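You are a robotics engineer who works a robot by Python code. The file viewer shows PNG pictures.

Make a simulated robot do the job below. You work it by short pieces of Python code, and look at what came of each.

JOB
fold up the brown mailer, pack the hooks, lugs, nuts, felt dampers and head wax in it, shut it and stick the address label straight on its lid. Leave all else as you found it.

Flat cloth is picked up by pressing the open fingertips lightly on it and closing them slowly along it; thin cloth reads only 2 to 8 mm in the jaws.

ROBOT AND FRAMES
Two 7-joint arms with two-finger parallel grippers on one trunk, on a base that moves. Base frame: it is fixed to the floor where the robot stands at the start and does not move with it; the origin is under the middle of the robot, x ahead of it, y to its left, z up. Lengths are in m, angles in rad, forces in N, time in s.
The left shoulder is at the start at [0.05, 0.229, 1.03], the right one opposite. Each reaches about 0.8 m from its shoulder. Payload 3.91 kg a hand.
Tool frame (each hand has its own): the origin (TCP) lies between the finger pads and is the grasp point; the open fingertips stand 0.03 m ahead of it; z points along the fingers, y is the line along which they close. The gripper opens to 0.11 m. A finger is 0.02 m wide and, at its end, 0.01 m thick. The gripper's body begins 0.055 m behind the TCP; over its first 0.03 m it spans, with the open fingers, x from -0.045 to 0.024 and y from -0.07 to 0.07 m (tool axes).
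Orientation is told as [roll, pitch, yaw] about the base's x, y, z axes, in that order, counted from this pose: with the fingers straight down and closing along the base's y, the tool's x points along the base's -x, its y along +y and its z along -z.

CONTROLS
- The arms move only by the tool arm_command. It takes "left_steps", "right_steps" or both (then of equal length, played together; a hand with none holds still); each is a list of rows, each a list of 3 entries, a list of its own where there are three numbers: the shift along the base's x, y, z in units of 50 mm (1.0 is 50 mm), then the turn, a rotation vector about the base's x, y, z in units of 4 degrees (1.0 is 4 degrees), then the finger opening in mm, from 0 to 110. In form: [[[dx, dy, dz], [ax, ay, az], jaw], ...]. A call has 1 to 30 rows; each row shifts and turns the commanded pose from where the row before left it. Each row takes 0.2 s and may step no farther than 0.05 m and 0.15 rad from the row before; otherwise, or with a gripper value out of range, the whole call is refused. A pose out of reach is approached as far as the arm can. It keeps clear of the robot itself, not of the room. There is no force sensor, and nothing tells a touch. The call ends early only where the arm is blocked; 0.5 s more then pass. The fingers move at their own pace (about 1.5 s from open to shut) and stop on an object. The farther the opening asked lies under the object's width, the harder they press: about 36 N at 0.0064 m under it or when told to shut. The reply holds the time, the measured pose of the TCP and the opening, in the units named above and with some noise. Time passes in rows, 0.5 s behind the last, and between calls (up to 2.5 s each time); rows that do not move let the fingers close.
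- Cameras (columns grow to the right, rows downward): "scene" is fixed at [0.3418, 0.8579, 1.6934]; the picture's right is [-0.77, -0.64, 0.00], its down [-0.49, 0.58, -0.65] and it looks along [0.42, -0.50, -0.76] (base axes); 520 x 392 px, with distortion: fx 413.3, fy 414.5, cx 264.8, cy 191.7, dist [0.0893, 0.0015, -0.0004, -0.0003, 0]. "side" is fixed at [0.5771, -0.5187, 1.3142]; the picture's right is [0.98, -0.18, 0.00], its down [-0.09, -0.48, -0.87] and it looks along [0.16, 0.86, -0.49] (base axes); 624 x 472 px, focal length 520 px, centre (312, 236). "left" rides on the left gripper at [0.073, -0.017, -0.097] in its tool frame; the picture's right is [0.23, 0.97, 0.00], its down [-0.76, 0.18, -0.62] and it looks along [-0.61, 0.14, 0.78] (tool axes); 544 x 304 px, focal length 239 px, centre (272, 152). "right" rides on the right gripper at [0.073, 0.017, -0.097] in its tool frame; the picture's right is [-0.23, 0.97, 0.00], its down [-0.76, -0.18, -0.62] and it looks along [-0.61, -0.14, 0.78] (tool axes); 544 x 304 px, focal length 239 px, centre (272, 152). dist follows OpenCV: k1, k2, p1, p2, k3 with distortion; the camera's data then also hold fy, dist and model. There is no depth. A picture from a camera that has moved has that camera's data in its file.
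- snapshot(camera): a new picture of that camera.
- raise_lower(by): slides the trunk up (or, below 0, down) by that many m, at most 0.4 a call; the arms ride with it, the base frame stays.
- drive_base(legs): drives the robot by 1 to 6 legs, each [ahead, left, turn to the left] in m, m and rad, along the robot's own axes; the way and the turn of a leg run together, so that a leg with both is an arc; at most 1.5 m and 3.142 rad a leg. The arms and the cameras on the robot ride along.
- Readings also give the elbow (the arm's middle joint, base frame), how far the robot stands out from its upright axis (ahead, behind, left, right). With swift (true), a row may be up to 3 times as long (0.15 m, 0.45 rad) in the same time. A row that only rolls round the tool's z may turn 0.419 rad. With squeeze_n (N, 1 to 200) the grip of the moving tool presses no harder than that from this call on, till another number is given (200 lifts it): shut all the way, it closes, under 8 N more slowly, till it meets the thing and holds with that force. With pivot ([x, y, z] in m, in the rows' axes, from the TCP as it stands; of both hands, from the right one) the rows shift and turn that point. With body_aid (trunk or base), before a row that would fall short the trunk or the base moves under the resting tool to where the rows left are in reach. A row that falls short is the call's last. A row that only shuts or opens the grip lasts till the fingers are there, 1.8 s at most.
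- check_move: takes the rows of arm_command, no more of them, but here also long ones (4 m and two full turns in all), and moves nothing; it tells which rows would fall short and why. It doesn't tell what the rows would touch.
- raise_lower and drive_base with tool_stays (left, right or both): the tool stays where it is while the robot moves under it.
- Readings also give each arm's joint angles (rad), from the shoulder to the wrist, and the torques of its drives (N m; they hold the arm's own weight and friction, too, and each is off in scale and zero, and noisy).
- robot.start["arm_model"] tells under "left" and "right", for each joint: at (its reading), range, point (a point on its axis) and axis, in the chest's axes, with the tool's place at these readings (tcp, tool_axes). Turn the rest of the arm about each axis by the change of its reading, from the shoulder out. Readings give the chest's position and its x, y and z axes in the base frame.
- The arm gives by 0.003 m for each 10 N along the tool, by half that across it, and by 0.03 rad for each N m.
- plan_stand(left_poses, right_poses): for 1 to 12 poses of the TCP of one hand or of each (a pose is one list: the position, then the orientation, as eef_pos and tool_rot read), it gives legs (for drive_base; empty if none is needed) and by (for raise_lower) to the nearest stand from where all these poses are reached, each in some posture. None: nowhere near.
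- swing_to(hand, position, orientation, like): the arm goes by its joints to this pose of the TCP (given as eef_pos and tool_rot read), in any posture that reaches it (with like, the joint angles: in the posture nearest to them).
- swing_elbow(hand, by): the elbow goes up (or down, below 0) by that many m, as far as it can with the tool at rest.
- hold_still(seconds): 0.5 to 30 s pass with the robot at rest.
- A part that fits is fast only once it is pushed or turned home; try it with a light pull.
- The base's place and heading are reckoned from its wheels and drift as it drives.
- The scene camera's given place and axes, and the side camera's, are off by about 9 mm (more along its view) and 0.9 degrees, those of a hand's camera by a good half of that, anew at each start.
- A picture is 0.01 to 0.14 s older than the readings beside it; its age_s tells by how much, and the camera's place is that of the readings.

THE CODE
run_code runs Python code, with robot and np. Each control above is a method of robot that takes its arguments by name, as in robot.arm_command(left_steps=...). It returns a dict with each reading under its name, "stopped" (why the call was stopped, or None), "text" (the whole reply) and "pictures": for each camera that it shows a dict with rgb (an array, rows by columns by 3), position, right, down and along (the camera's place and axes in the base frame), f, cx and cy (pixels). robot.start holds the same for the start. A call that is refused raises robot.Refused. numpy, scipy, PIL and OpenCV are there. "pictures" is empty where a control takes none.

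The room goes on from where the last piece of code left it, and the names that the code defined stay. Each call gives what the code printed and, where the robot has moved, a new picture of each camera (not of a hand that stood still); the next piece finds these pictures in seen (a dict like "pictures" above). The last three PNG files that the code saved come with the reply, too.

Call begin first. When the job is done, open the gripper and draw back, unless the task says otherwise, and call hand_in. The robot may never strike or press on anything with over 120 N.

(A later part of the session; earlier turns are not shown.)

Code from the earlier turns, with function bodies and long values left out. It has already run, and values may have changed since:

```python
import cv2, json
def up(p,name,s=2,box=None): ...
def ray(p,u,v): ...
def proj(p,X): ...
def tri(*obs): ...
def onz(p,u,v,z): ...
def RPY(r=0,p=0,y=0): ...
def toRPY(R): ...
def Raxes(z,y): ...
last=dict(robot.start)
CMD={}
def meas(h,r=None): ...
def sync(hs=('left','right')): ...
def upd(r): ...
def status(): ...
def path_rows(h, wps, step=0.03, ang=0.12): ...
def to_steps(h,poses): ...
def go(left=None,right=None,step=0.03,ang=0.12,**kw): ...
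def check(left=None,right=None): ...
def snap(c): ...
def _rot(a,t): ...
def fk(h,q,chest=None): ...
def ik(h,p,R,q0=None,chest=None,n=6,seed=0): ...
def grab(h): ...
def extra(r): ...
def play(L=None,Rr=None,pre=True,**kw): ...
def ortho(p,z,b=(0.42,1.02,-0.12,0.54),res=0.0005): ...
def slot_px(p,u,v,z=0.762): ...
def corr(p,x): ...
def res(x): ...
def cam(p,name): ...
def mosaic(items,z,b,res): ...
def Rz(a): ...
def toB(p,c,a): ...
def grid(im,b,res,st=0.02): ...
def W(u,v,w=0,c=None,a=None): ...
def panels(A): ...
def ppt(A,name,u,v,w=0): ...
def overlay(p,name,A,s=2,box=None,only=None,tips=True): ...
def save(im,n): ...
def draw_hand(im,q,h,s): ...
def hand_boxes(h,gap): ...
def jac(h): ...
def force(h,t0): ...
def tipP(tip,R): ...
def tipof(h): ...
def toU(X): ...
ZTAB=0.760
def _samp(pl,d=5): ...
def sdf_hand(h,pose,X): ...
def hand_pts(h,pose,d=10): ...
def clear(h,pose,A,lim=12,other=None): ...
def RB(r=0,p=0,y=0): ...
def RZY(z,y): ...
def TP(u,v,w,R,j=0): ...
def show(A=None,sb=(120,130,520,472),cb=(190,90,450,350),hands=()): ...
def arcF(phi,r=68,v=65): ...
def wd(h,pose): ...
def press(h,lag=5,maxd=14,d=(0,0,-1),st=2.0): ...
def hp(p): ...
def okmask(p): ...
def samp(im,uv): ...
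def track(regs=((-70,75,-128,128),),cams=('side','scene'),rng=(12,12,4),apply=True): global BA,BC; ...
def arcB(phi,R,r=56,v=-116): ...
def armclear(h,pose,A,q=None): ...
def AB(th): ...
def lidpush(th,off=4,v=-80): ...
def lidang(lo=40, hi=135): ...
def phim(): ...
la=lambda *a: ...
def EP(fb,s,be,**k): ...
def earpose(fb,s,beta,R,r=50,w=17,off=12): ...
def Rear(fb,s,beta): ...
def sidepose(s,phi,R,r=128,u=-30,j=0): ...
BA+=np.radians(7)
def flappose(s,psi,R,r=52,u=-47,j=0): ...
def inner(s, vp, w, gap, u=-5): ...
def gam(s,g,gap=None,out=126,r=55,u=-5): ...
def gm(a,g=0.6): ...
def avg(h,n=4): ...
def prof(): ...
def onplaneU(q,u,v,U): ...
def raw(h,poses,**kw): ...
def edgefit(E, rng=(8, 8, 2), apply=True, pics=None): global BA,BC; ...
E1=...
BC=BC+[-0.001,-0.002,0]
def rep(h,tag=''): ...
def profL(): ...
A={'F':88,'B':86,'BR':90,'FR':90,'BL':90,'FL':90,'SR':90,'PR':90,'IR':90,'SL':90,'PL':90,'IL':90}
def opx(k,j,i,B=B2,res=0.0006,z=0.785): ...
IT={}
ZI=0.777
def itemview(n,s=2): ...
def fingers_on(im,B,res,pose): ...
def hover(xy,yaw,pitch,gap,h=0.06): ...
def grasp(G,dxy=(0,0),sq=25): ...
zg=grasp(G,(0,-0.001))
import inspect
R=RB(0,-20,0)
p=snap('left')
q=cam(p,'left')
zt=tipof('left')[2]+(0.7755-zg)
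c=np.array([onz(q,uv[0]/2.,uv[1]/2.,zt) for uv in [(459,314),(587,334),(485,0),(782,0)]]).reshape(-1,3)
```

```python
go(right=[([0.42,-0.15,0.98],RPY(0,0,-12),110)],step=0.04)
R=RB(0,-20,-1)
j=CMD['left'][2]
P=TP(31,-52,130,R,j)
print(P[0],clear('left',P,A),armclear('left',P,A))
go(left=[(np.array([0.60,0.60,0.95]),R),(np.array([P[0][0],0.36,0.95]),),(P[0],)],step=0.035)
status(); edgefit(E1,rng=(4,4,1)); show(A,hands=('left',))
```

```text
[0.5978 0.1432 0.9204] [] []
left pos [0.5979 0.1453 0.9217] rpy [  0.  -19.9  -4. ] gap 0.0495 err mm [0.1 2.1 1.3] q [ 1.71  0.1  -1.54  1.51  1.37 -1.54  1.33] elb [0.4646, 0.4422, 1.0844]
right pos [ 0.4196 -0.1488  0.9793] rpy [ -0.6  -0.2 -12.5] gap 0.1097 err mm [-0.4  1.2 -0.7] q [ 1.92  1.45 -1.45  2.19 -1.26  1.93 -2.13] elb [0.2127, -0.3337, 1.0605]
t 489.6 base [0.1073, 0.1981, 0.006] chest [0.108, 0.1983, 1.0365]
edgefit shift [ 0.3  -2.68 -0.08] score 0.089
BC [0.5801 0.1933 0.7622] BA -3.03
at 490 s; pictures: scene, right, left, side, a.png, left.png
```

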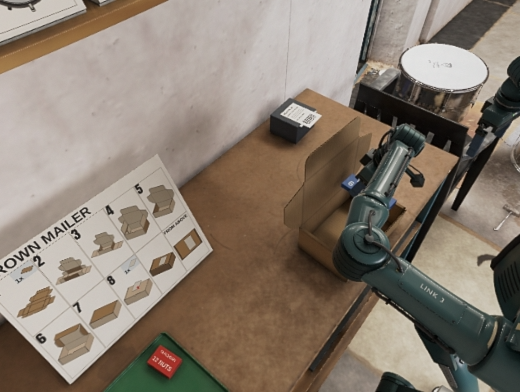

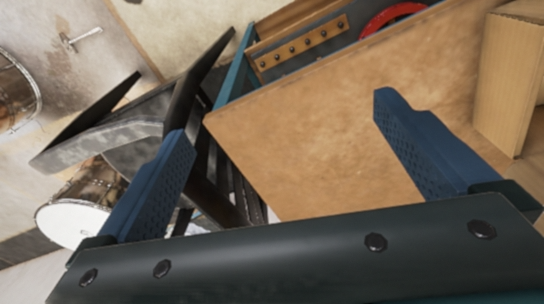

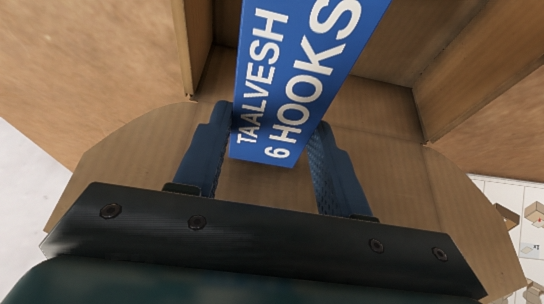

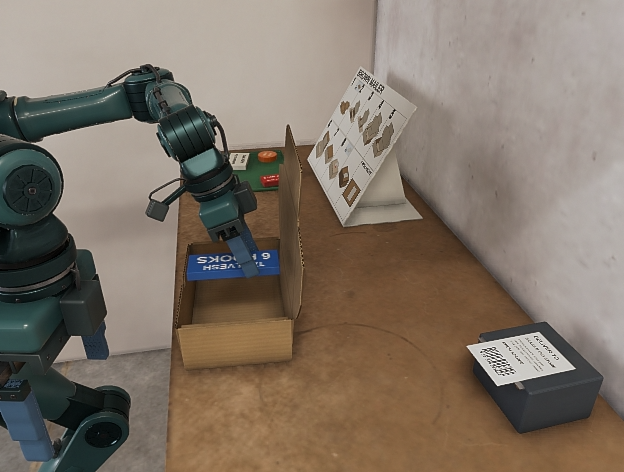

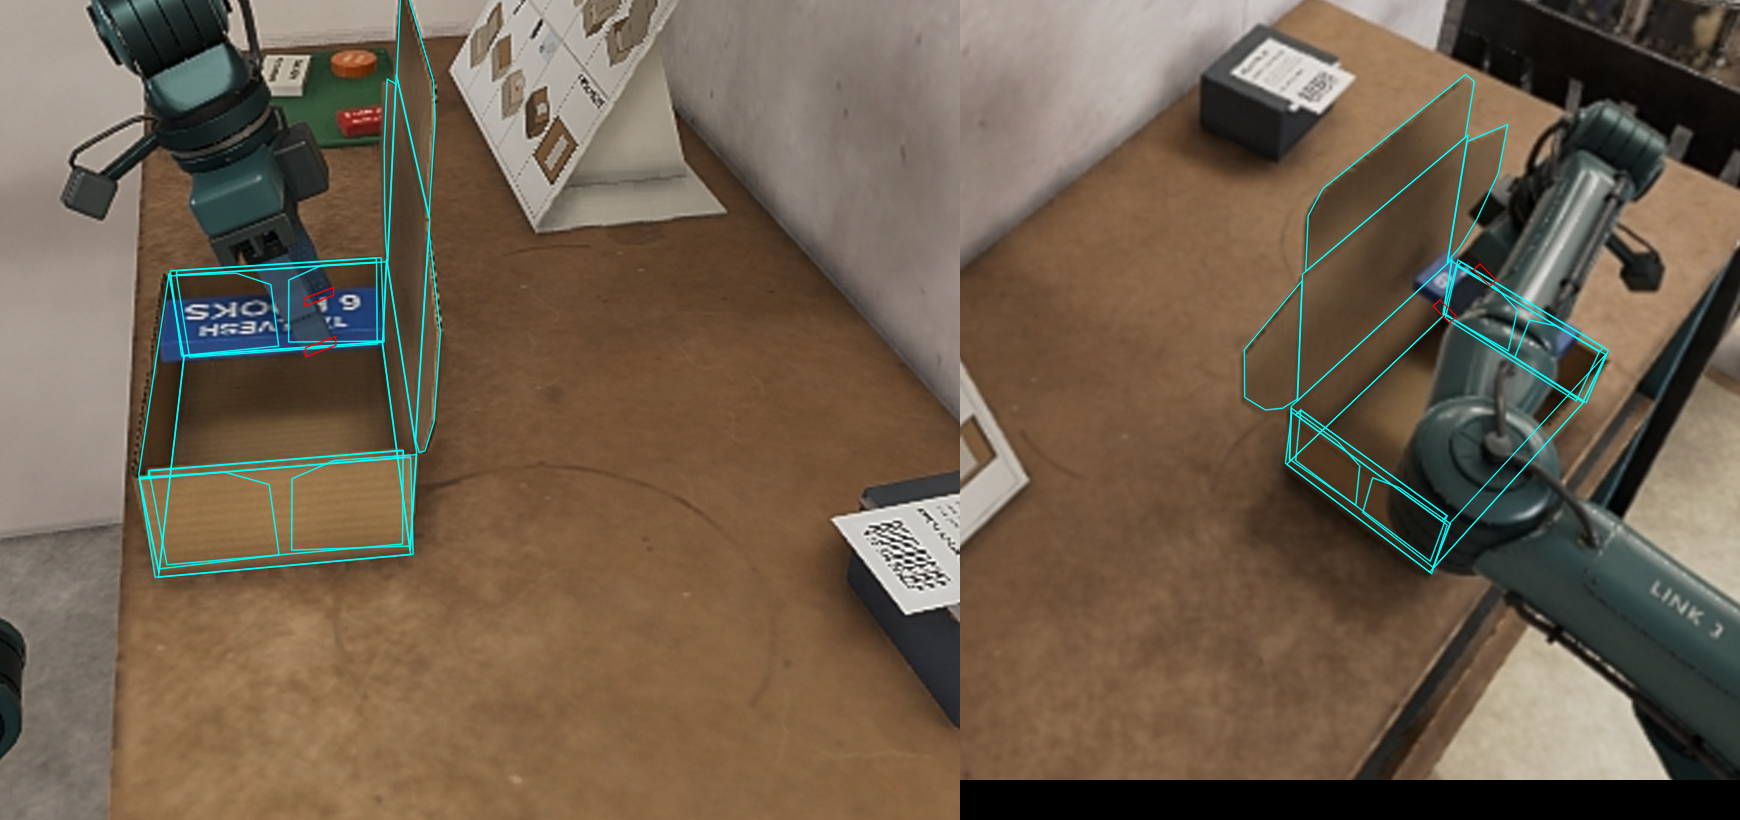

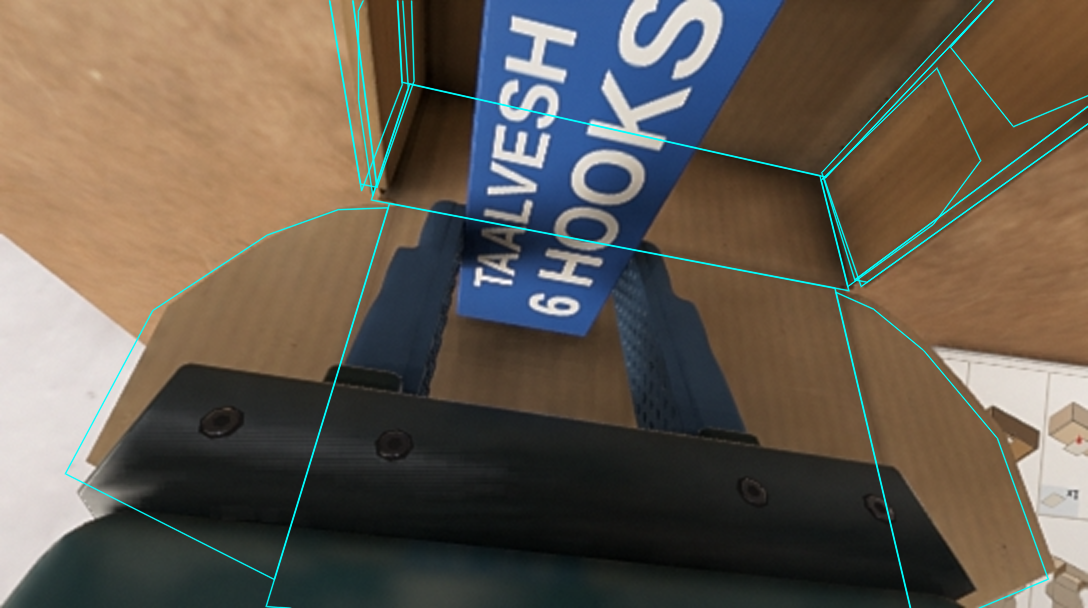

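```python
def setdown(u,v,w0,R,maxd=12):
    j=CMD['left'][2]
    go(left=[TP(u,v,w0+25,R,j)],step=0.02); go(left=[TP(u,v,w0+4,R,j)],step=0.008)
    t0=np.array(last['left_joint torques']); e0=(meas('left')[0]-CMD['left'][0])[2]*1000
    for k in range(int(maxd/1.5)):
        go(left=[(CMD['left'][0]+[0,0,-0.0015],)]); e=(meas('left')[0]-CMD['left'][0])[2]*1000; F=force('left',t0)
        print(' tip',toU(tipof('left')).round(1),'lag %.1f'%e,F.round(1))
        if e>2.0: break
setdown(31,-52,5,R,maxd=7.5); show(A,hands=('left',))
```

```text
tip [ 30.5 -51.9   7.3] lag -0.2 [-0.2  0.3  0.5]
 tip [ 30.6 -52.    6.9] lag 0.9 [-0.3  0.8 -3. ]
 tip [ 30.6 -52.1   6.8] lag 2.3 [ 0.6 -0.1 -6.6]
at 493 s; pictures: scene, left, side, a.png, left.png
```

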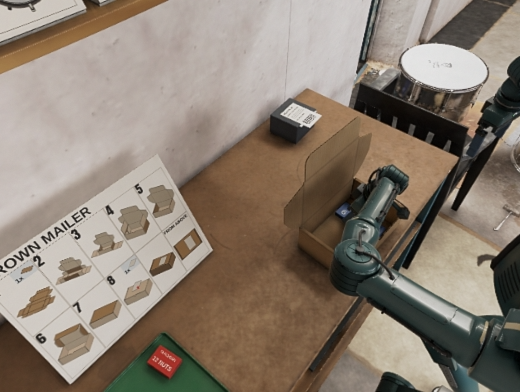

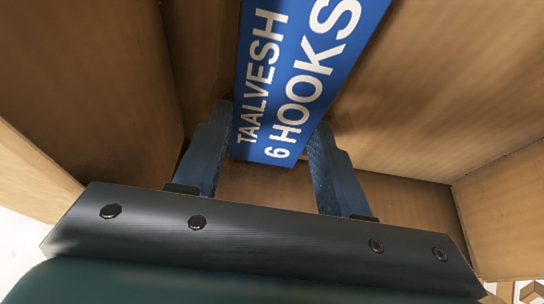

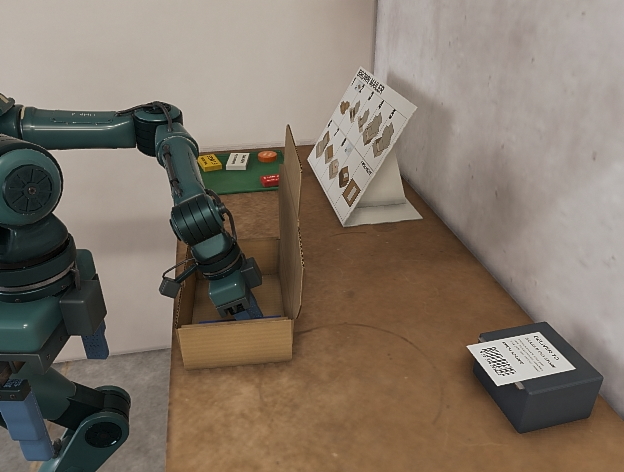

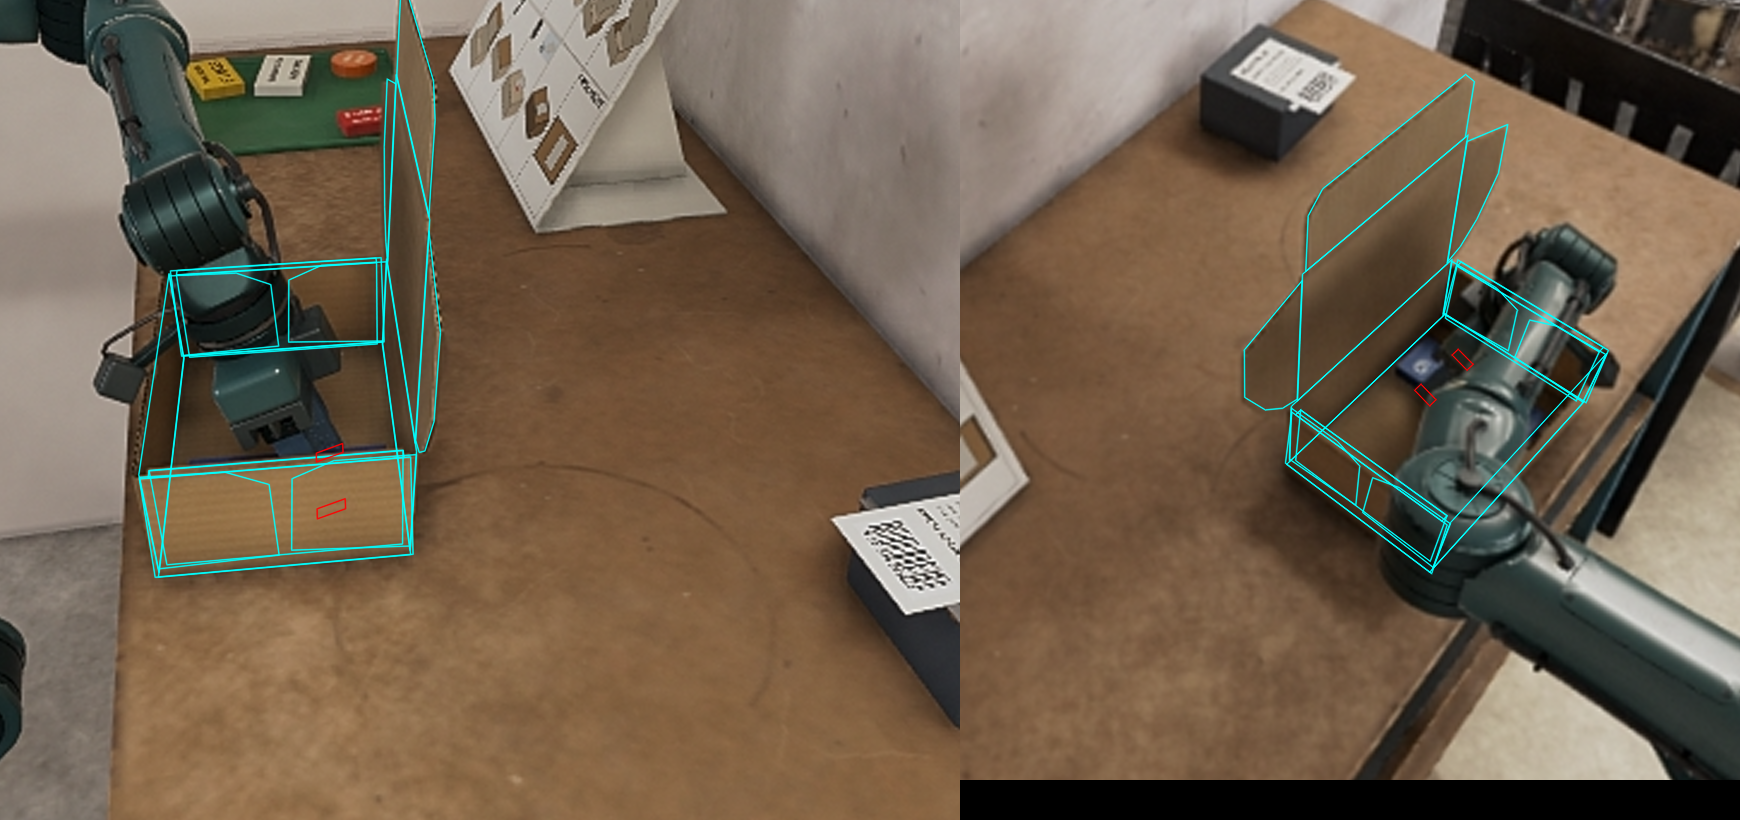

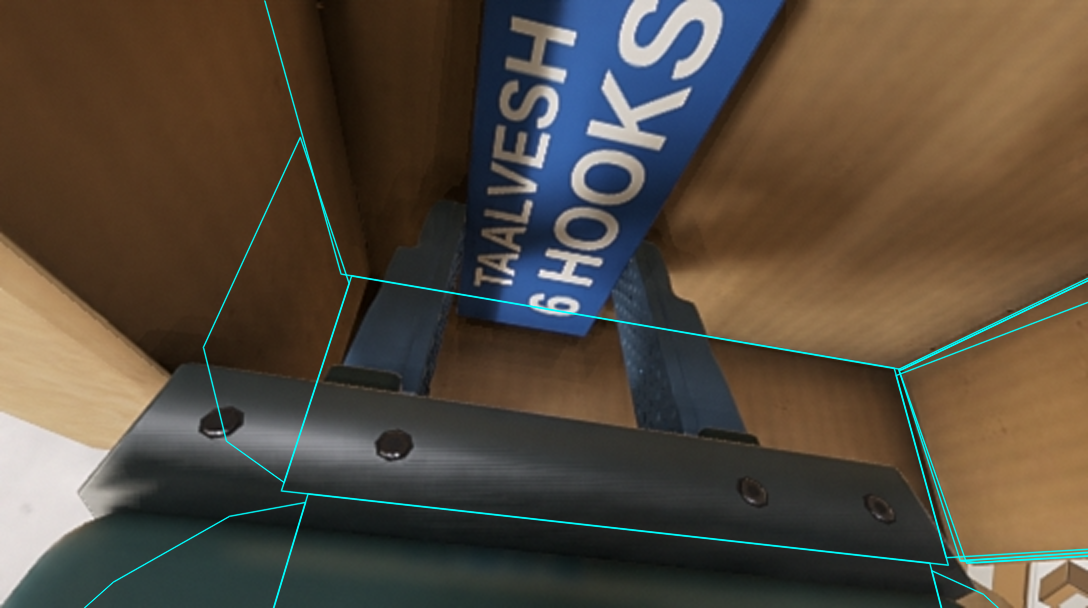

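```python
def release(gap):
    go(left=[(CMD['left'][0]+[0,0,0.0015],)]); go(left=[(None,None,gap)]); go(left=[(None,None,gap)]*2)
    go(left=[(CMD['left'][0]+[0,0,0.03],)],step=0.01); go(left=[(CMD['left'][0]+[-0.01,0,0.12],)],step=0.03)
release(58)
show(A,hands=('left',))
Rl=RPY(0,-10,103)
print(check(left=[(np.array([0.58,0.45,0.96]),RPY(0,-15,30)),(np.array([0.55,0.80,0.93]),Rl),(tipP([0.5386,0.9064,0.769],Rl),)]))
```

```text
every row is in reach
None
at 497 s; pictures: scene, left, side, a.png, left.png
```

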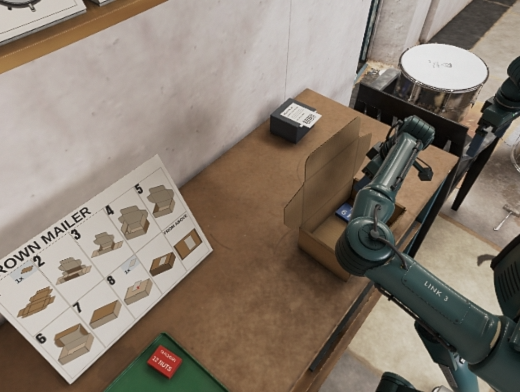

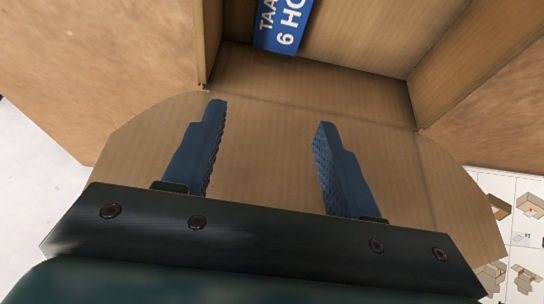

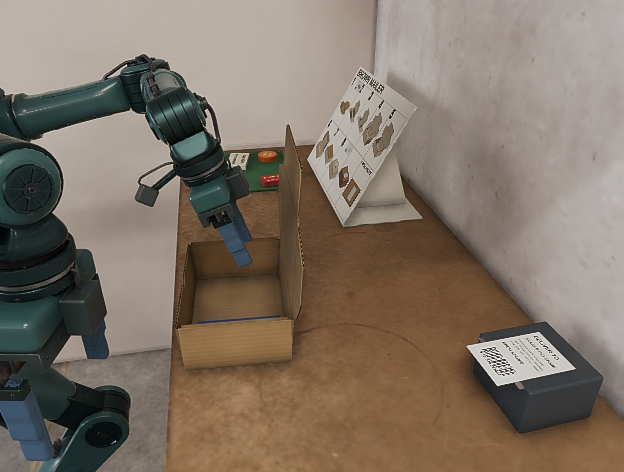

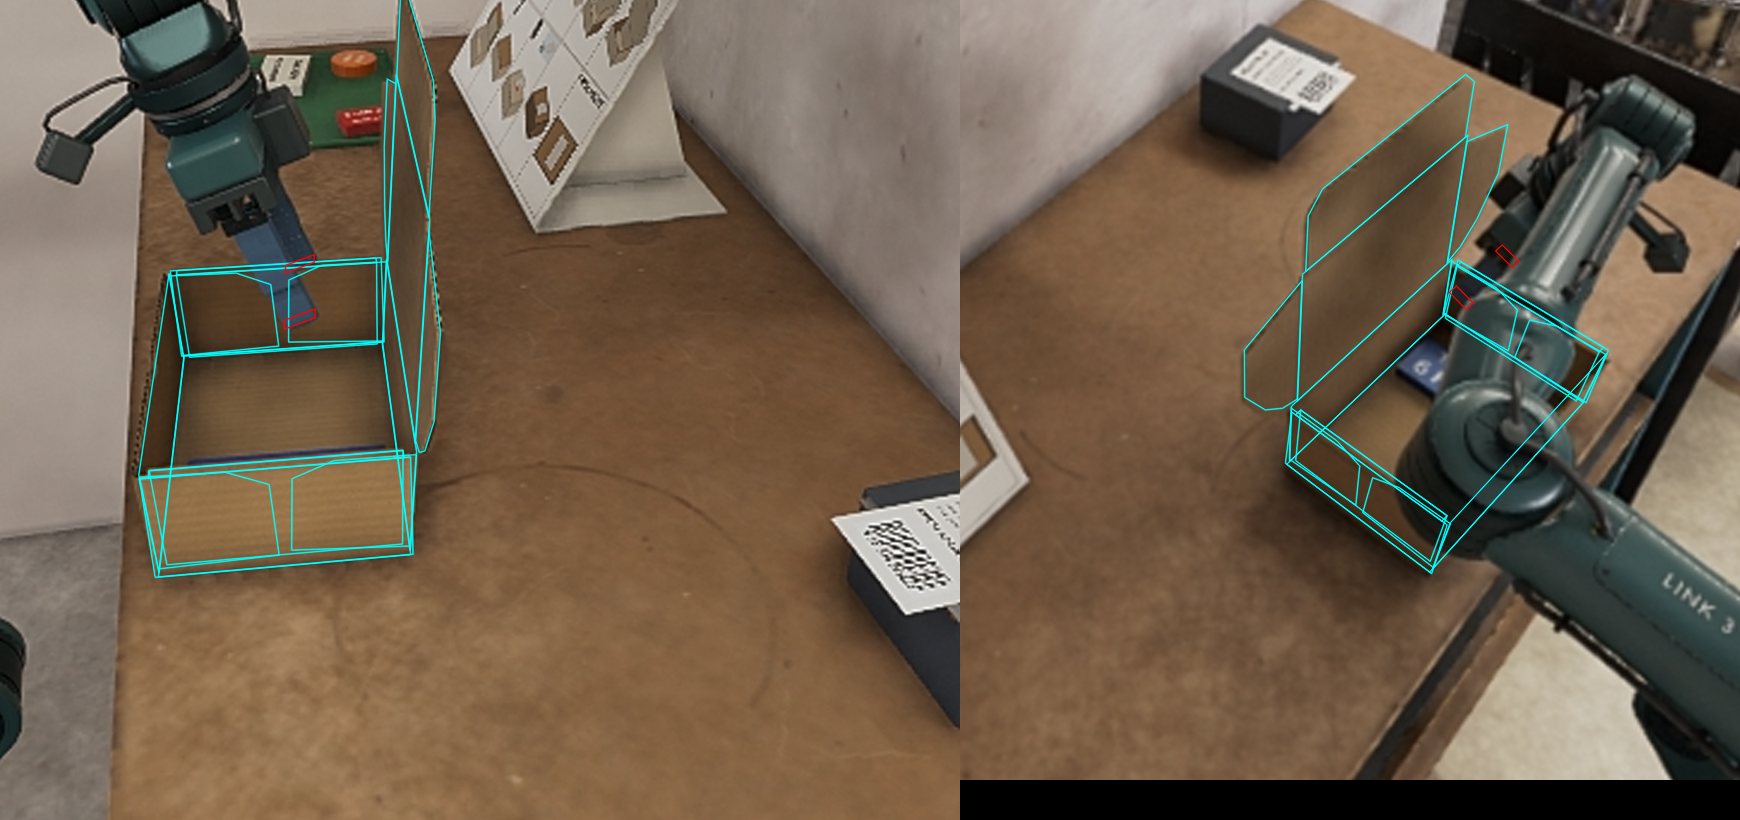

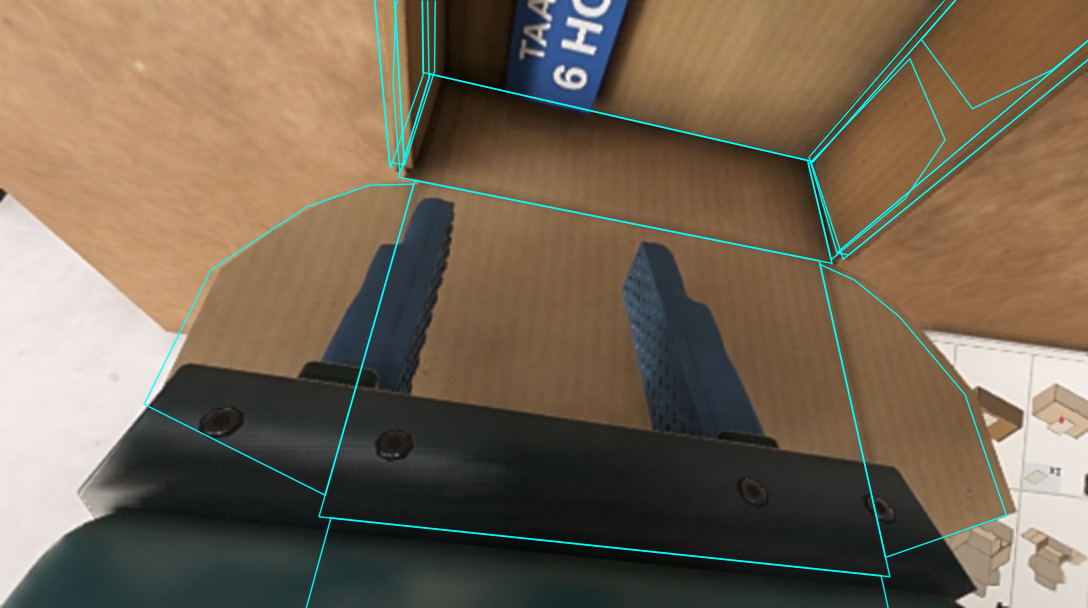

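```python
go(left=[(np.array([0.57,0.45,0.96]),RPY(0,-15,30),62),(np.array([0.55,0.80,0.93]),RPY(0,-12,103),62)],step=0.04)
G=hover((0.5386,0.9064),103,-12,62)
```

```text
left pos [0.5399 0.8992 0.8596] rpy [ -0.1 -12.1 102.9] gap 0.0625 err mm [-0.1 -1.1  1.3] q [ 1.65  1.19 -1.69  0.73  1.42 -1.51  1.34] elb [0.2882, 0.7064, 1.046]
right pos [ 0.4195 -0.1489  0.9797] rpy [ -0.5  -0.3 -12.5] gap 0.1097 err mm [-0.5  1.1 -0.3] q [ 1.96  1.45 -1.48  2.19 -1.26  1.93 -2.13] elb [0.2101, -0.3356, 1.0615]
t 503.4 base [0.1074, 0.1981, 0.006] chest [0.1077, 0.1985, 1.0366]
at 503 s; pictures: scene, left, side, a.png
```

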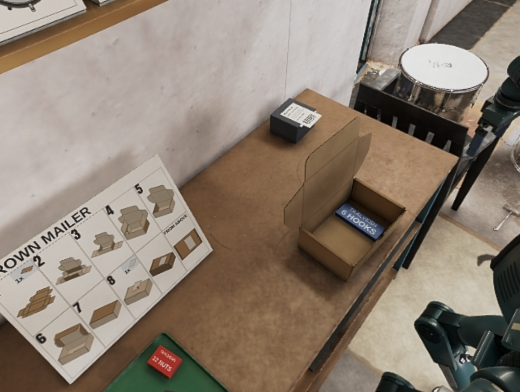

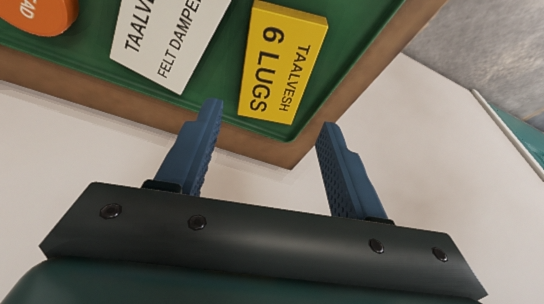

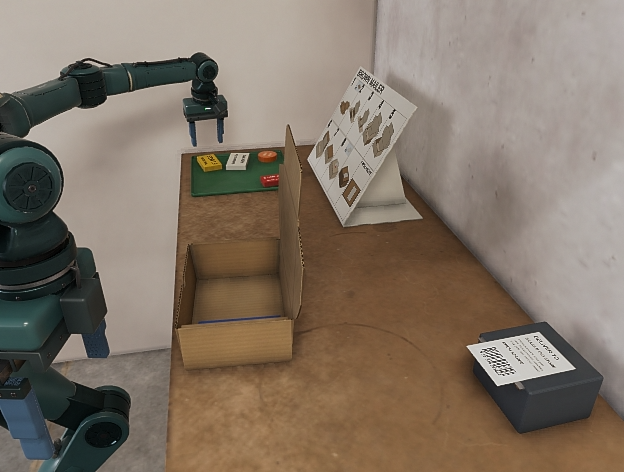

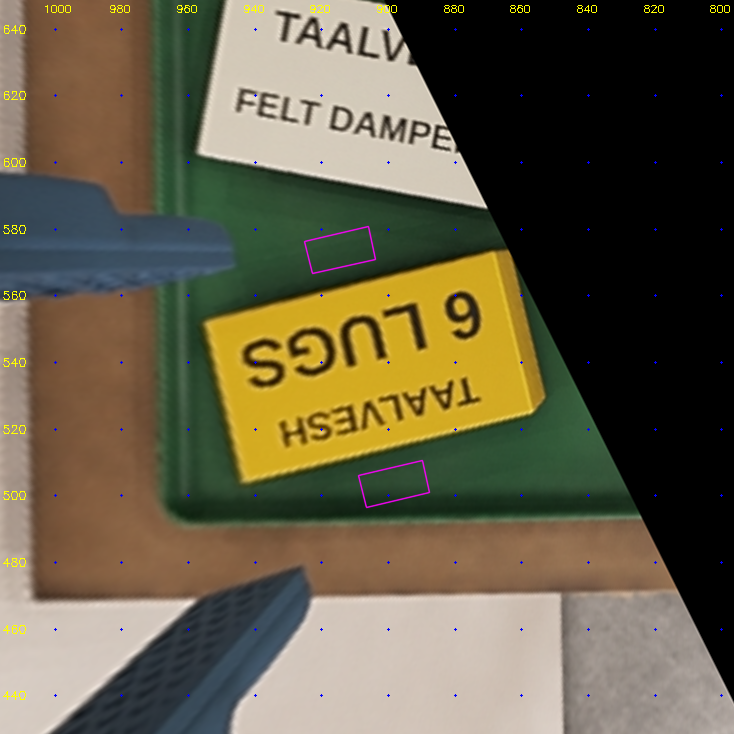

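```python
G=(G[0],G[1],58.5)
zg=grasp(G,(0.0025,-0.008)); status()
p=snap('left'); save(up(p['rgb'],2) if False else cv2.resize(p['rgb'],None,fx=2,fy=2,interpolation=cv2.INTER_CUBIC),'a.png')
```

```text
tip z 0.7676 lag -0.4 [ 0.8 -0.7 -1.3]
 tip z 0.7664 lag 0.4 [-0.  -0.9 -0.1]
 tip z 0.7669 lag 2.9 [ 0.9 -0.7 -3.6]
gap 0.0494 tip [0.5407 0.8983 0.7685]
gap 0.0494
left pos [0.5414 0.8926 0.9288] rpy [  0.1 -11.9 102.8] gap 0.0494 err mm [-1.1  0.3  0.6] q [ 1.77  1.17 -1.58  0.72  1.29 -1.69  1.31] elb [0.2907, 0.7057, 1.0636]
right pos [ 0.4195 -0.1486  0.9793] rpy [ -0.6  -0.2 -12.5] gap 0.1097 err mm [-0.5  1.4 -0.7] q [ 1.96  1.45 -1.48  2.19 -1.25  1.93 -2.13] elb [0.2101, -0.3356, 1.0615]
t 511.1 base [0.1073, 0.1981, 0.006] chest [0.108, 0.1987, 1.0363]
at 511 s; pictures: scene, left, side, a.png
```

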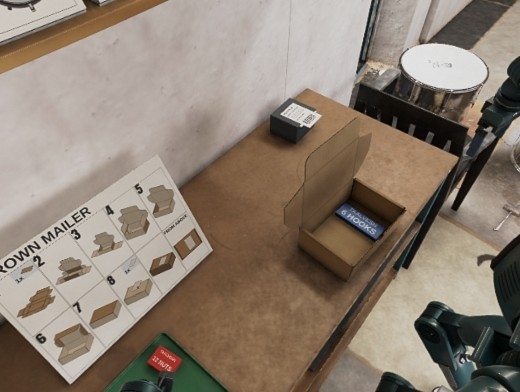

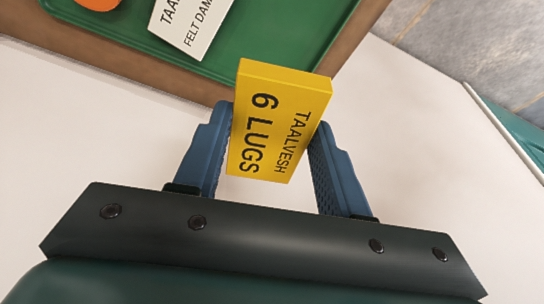

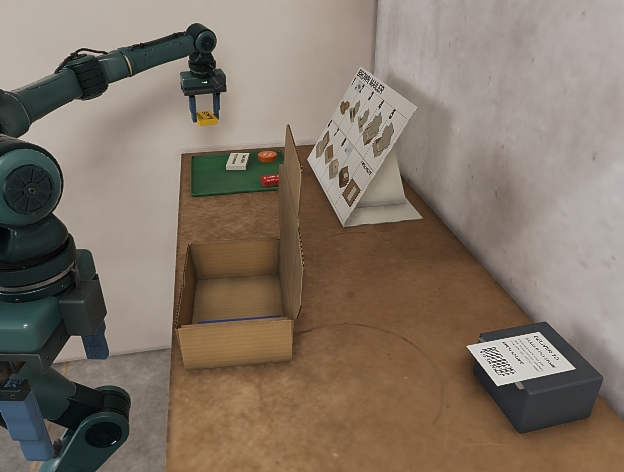

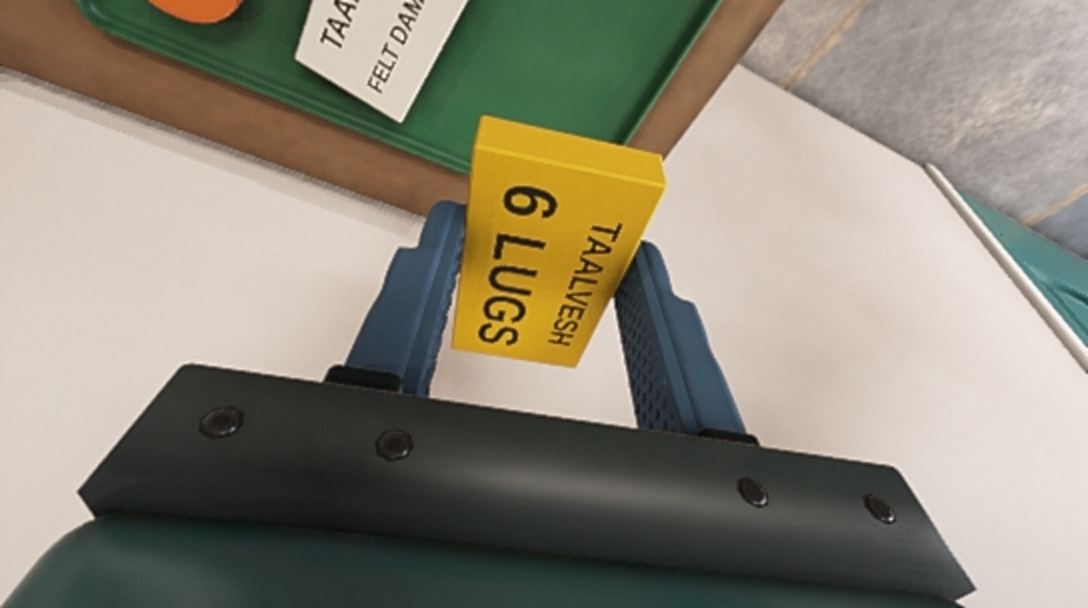

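```python
R=RB(0,-12,0); j=CMD['left'][2]
for w in (130,60,5): 
    P=TP(12,40,w,R,58); print(clear('left',P,A),armclear('left',P,A))
P=TP(12,40,135,R,j)
go(left=[(np.array([0.57,0.70,0.95]),RPY(0,-12,60)),(np.array([0.57,0.48,0.95]),R),(P[0],)],step=0.035)
setdown(12,40,5,R,maxd=7.5); show(A,hands=('left',))
```

```text
[] []
[] []
['base:f- 3', 'table 5'] []
 tip [12.3 39.3  9. ] lag 1.6 [-0.4 -0.  -0.1]
 tip [11.2 39.   5.9] lag -0.0 [-0.1 -0.9 -0.2]
 tip [11.1 39.5  5.3] lag 0.8 [-2.6  0.9  0.7]
 tip [11.1 39.5  5.2] lag 2.2 [-0.4  0.4 -3.1]
at 521 s; pictures: scene, left, side, a.png, left.png
```

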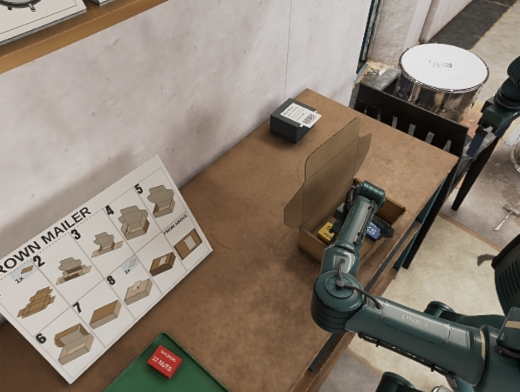

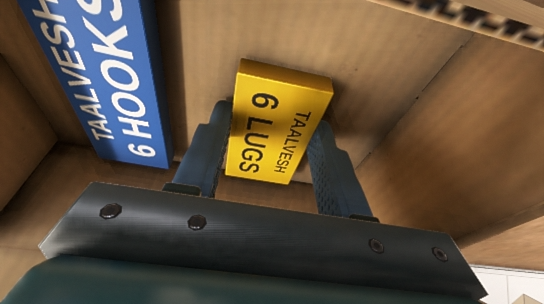

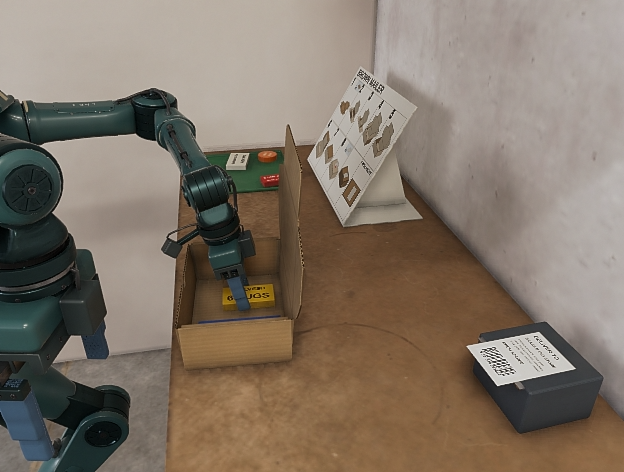

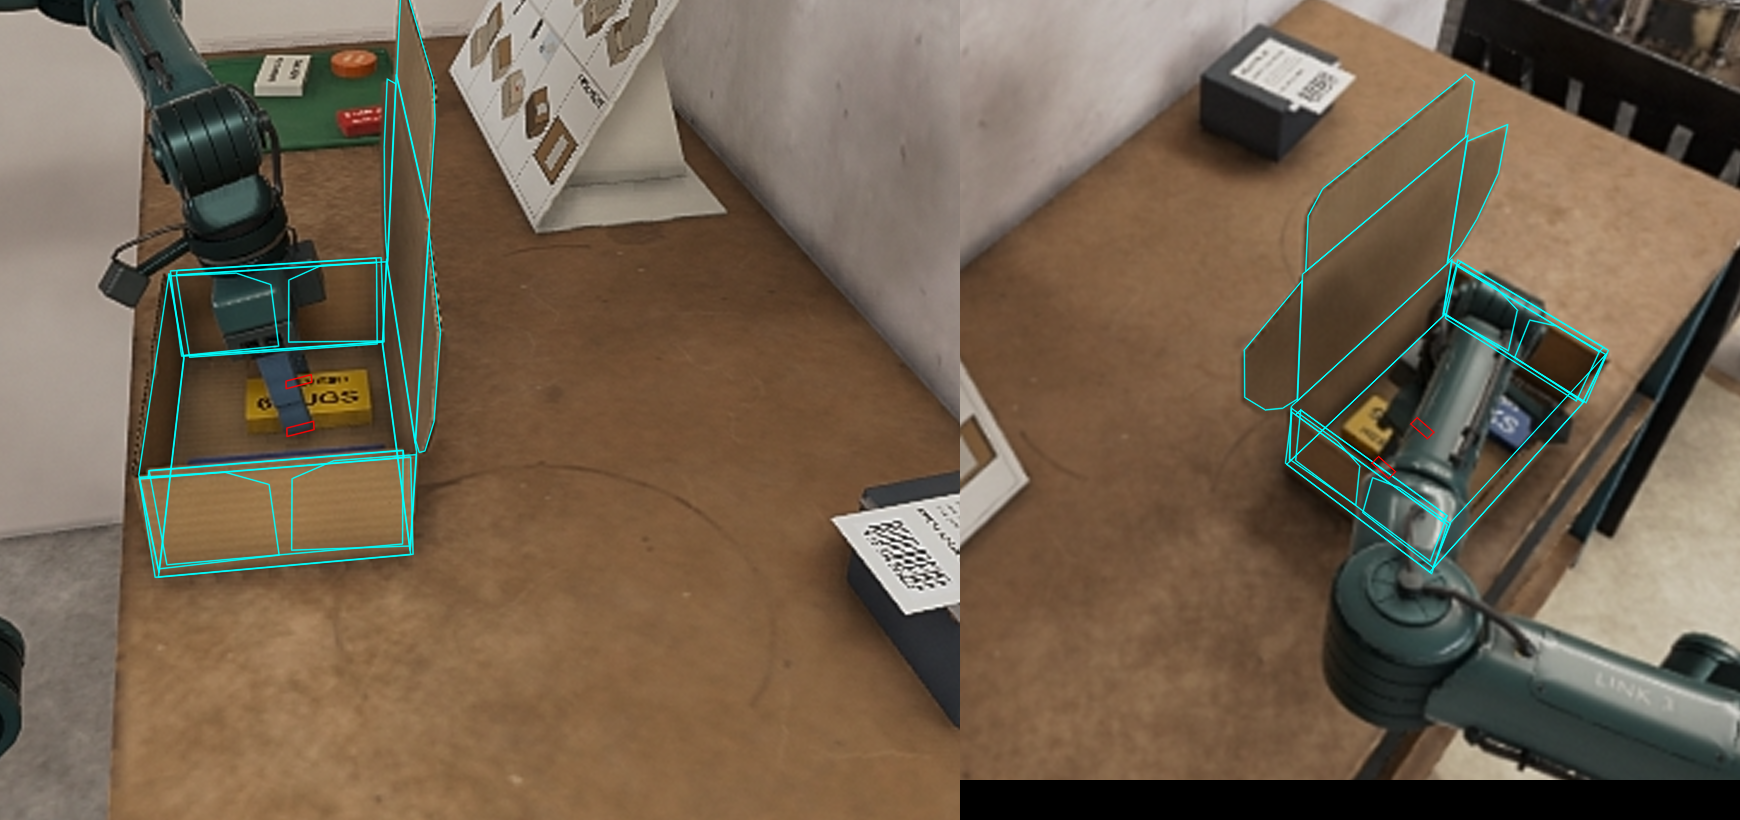

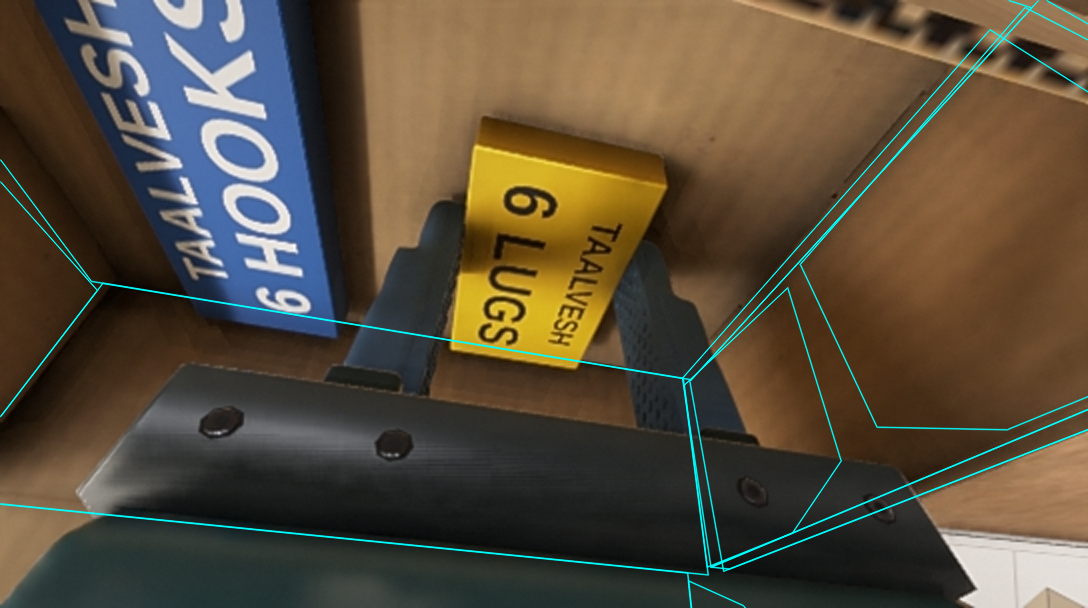

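```python
release(58)
go(left=[(np.array([0.58,0.45,0.95]),RPY(0,-20,5),62),(np.array([0.66,0.72,0.92]),RPY(0,-20,9),62)],step=0.04)
G=hover((0.705,0.749),9,-20,62)
```

```text
left pos [0.695  0.7476 0.8564] rpy [ -0.3 -19.8   9.1] gap 0.0624 err mm [ 0.1  0.2 -0.8] q [ 1.53  1.02 -1.49  0.91  1.52 -1.25  0.04] elb [0.3333, 0.683, 1.0284]
right pos [ 0.4194 -0.1488  0.9793] rpy [ -0.5  -0.2 -12.5] gap 0.1097 err mm [-0.6  1.2 -0.7] q [ 1.97  1.44 -1.49  2.18 -1.25  1.93 -2.13] elb [0.2142, -0.3343, 1.0571]
t 529.5 base [0.1073, 0.1981, 0.006] chest [0.1087, 0.1992, 1.0328]
at 529 s; pictures: scene, left, side, a.png
```

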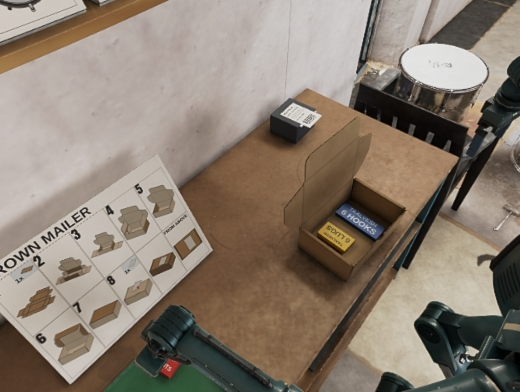

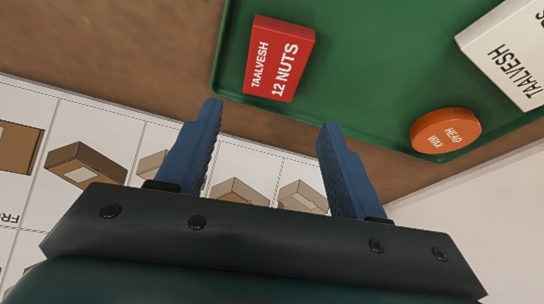

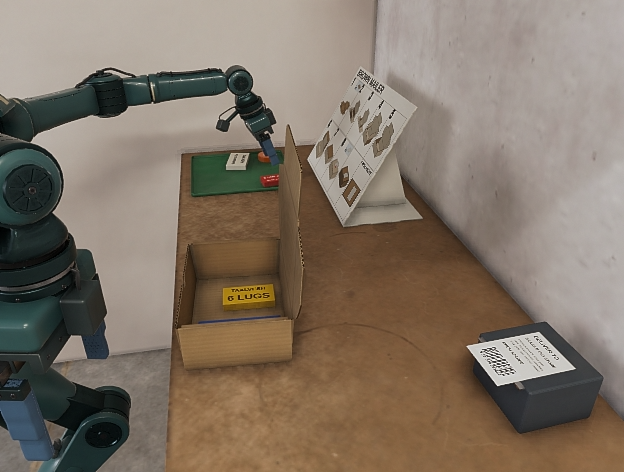

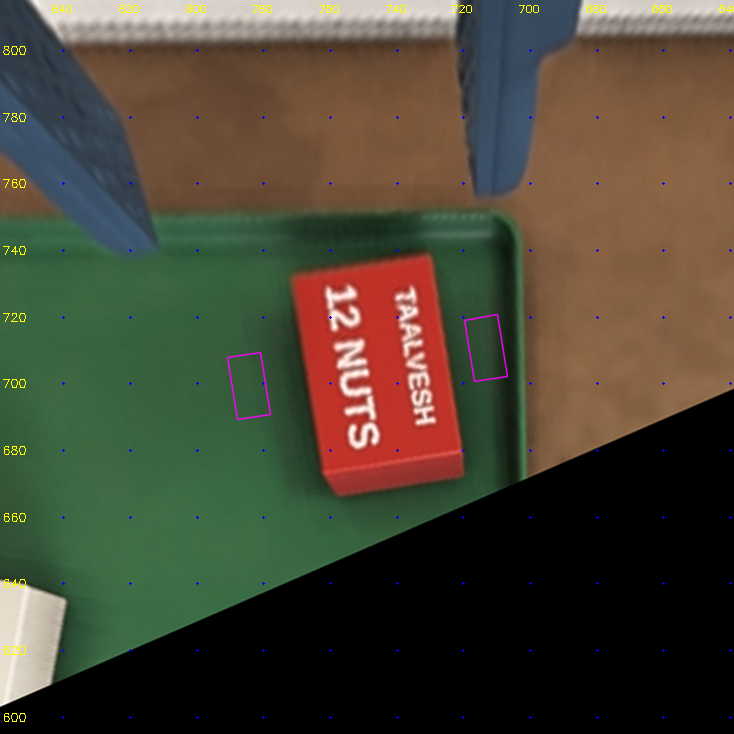

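```python
G=(G[0],G[1],52)
zg=grasp(G,(0.002,-0.0018)); status()
p=snap('left'); save(cv2.resize(p['rgb'],None,fx=2,fy=2,interpolation=cv2.INTER_CUBIC),'a.png')
```

```text
tip z 0.7692 lag 1.2 [-0.6 -0.  -0.5]
 tip z 0.7687 lag 2.7 [-0.4  0.2 -0.4]
gap 0.0409 tip [0.7072 0.7469 0.772 ]
gap 0.0409
left pos [0.694  0.7466 0.9294] rpy [ -0.3 -19.9   9.1] gap 0.0409 err mm [-2.9  1.   0.5] q [ 1.66  1.   -1.46  0.87  1.48 -1.4   0.02] elb [0.3393, 0.6792, 1.06]
right pos [ 0.4195 -0.1487  0.9792] rpy [ -0.5  -0.2 -12.5] gap 0.1097 err mm [-0.5  1.3 -0.8] q [ 1.96  1.45 -1.5   2.19 -1.26  1.92 -2.13] elb [0.2078, -0.3316, 1.0612]
t 536.7 base [0.1073, 0.1981, 0.006] chest [0.1079, 0.1989, 1.0384]
at 537 s; pictures: scene, left, side, a.png
```

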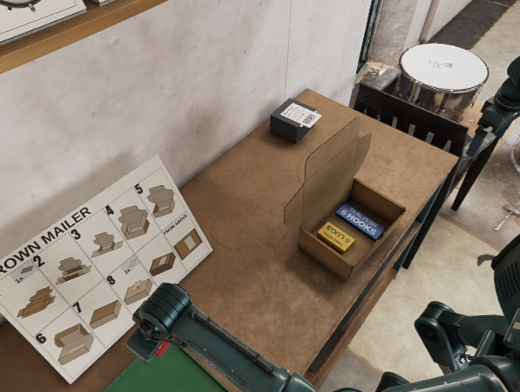

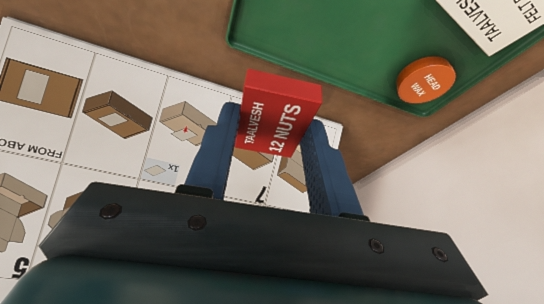

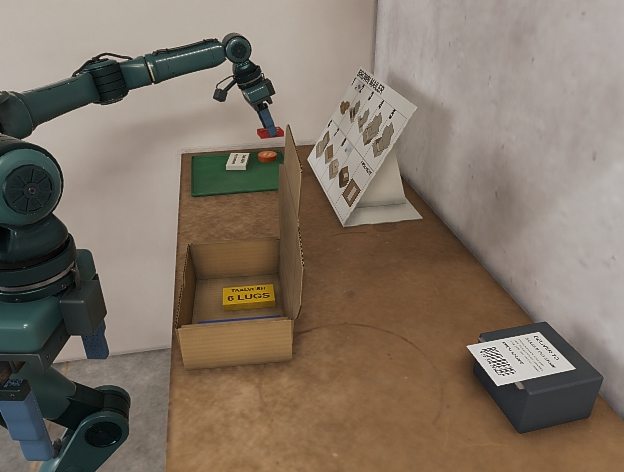

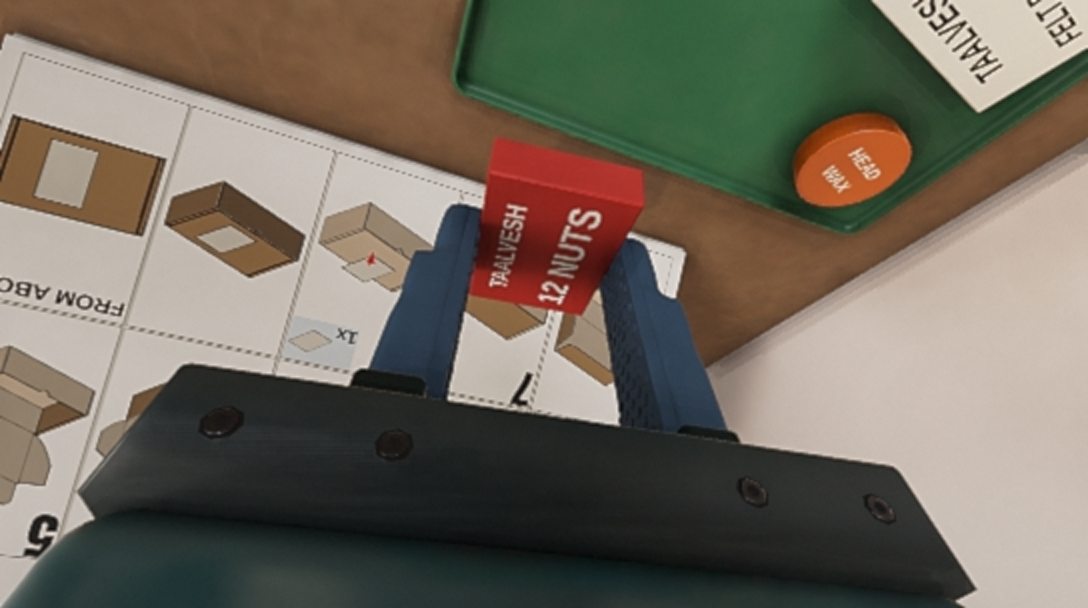

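```python
R=RB(0,-20,0); j=CMD['left'][2]
for w in (130,60,22): 
    P=TP(36,-50,w,R,50); print(clear('left',P,A),armclear('left',P,A))
P=TP(33,-50,135,R,j)
go(left=[(np.array([0.60,0.62,0.95]),R),(np.array([0.58,0.42,0.95]),R),(P[0],)],step=0.035)
setdown(36,-50,24,R,maxd=13); show(A,hands=('left',))
```

```text
[] []
[] []
[] []
 tip [ 34.7 -49.8  27.7] lag 1.2 [ 0.5 -1.2 -0.6]
 tip [ 33.3 -49.1  25.8] lag 0.8 [ 1.  -1.5 -0.8]
 tip [ 35.4 -51.1  24.4] lag 0.9 [ 1.5 -1.2 -1.2]
 tip [ 34.5 -48.7  23. ] lag 1.0 [ 0.1 -0.2 -0.6]
 tip [ 34.5 -48.8  22.6] lag 2.1 [ 0.4 -1.5 -3. ]
at 546 s; pictures: scene, left, side, a.png, left.png
```

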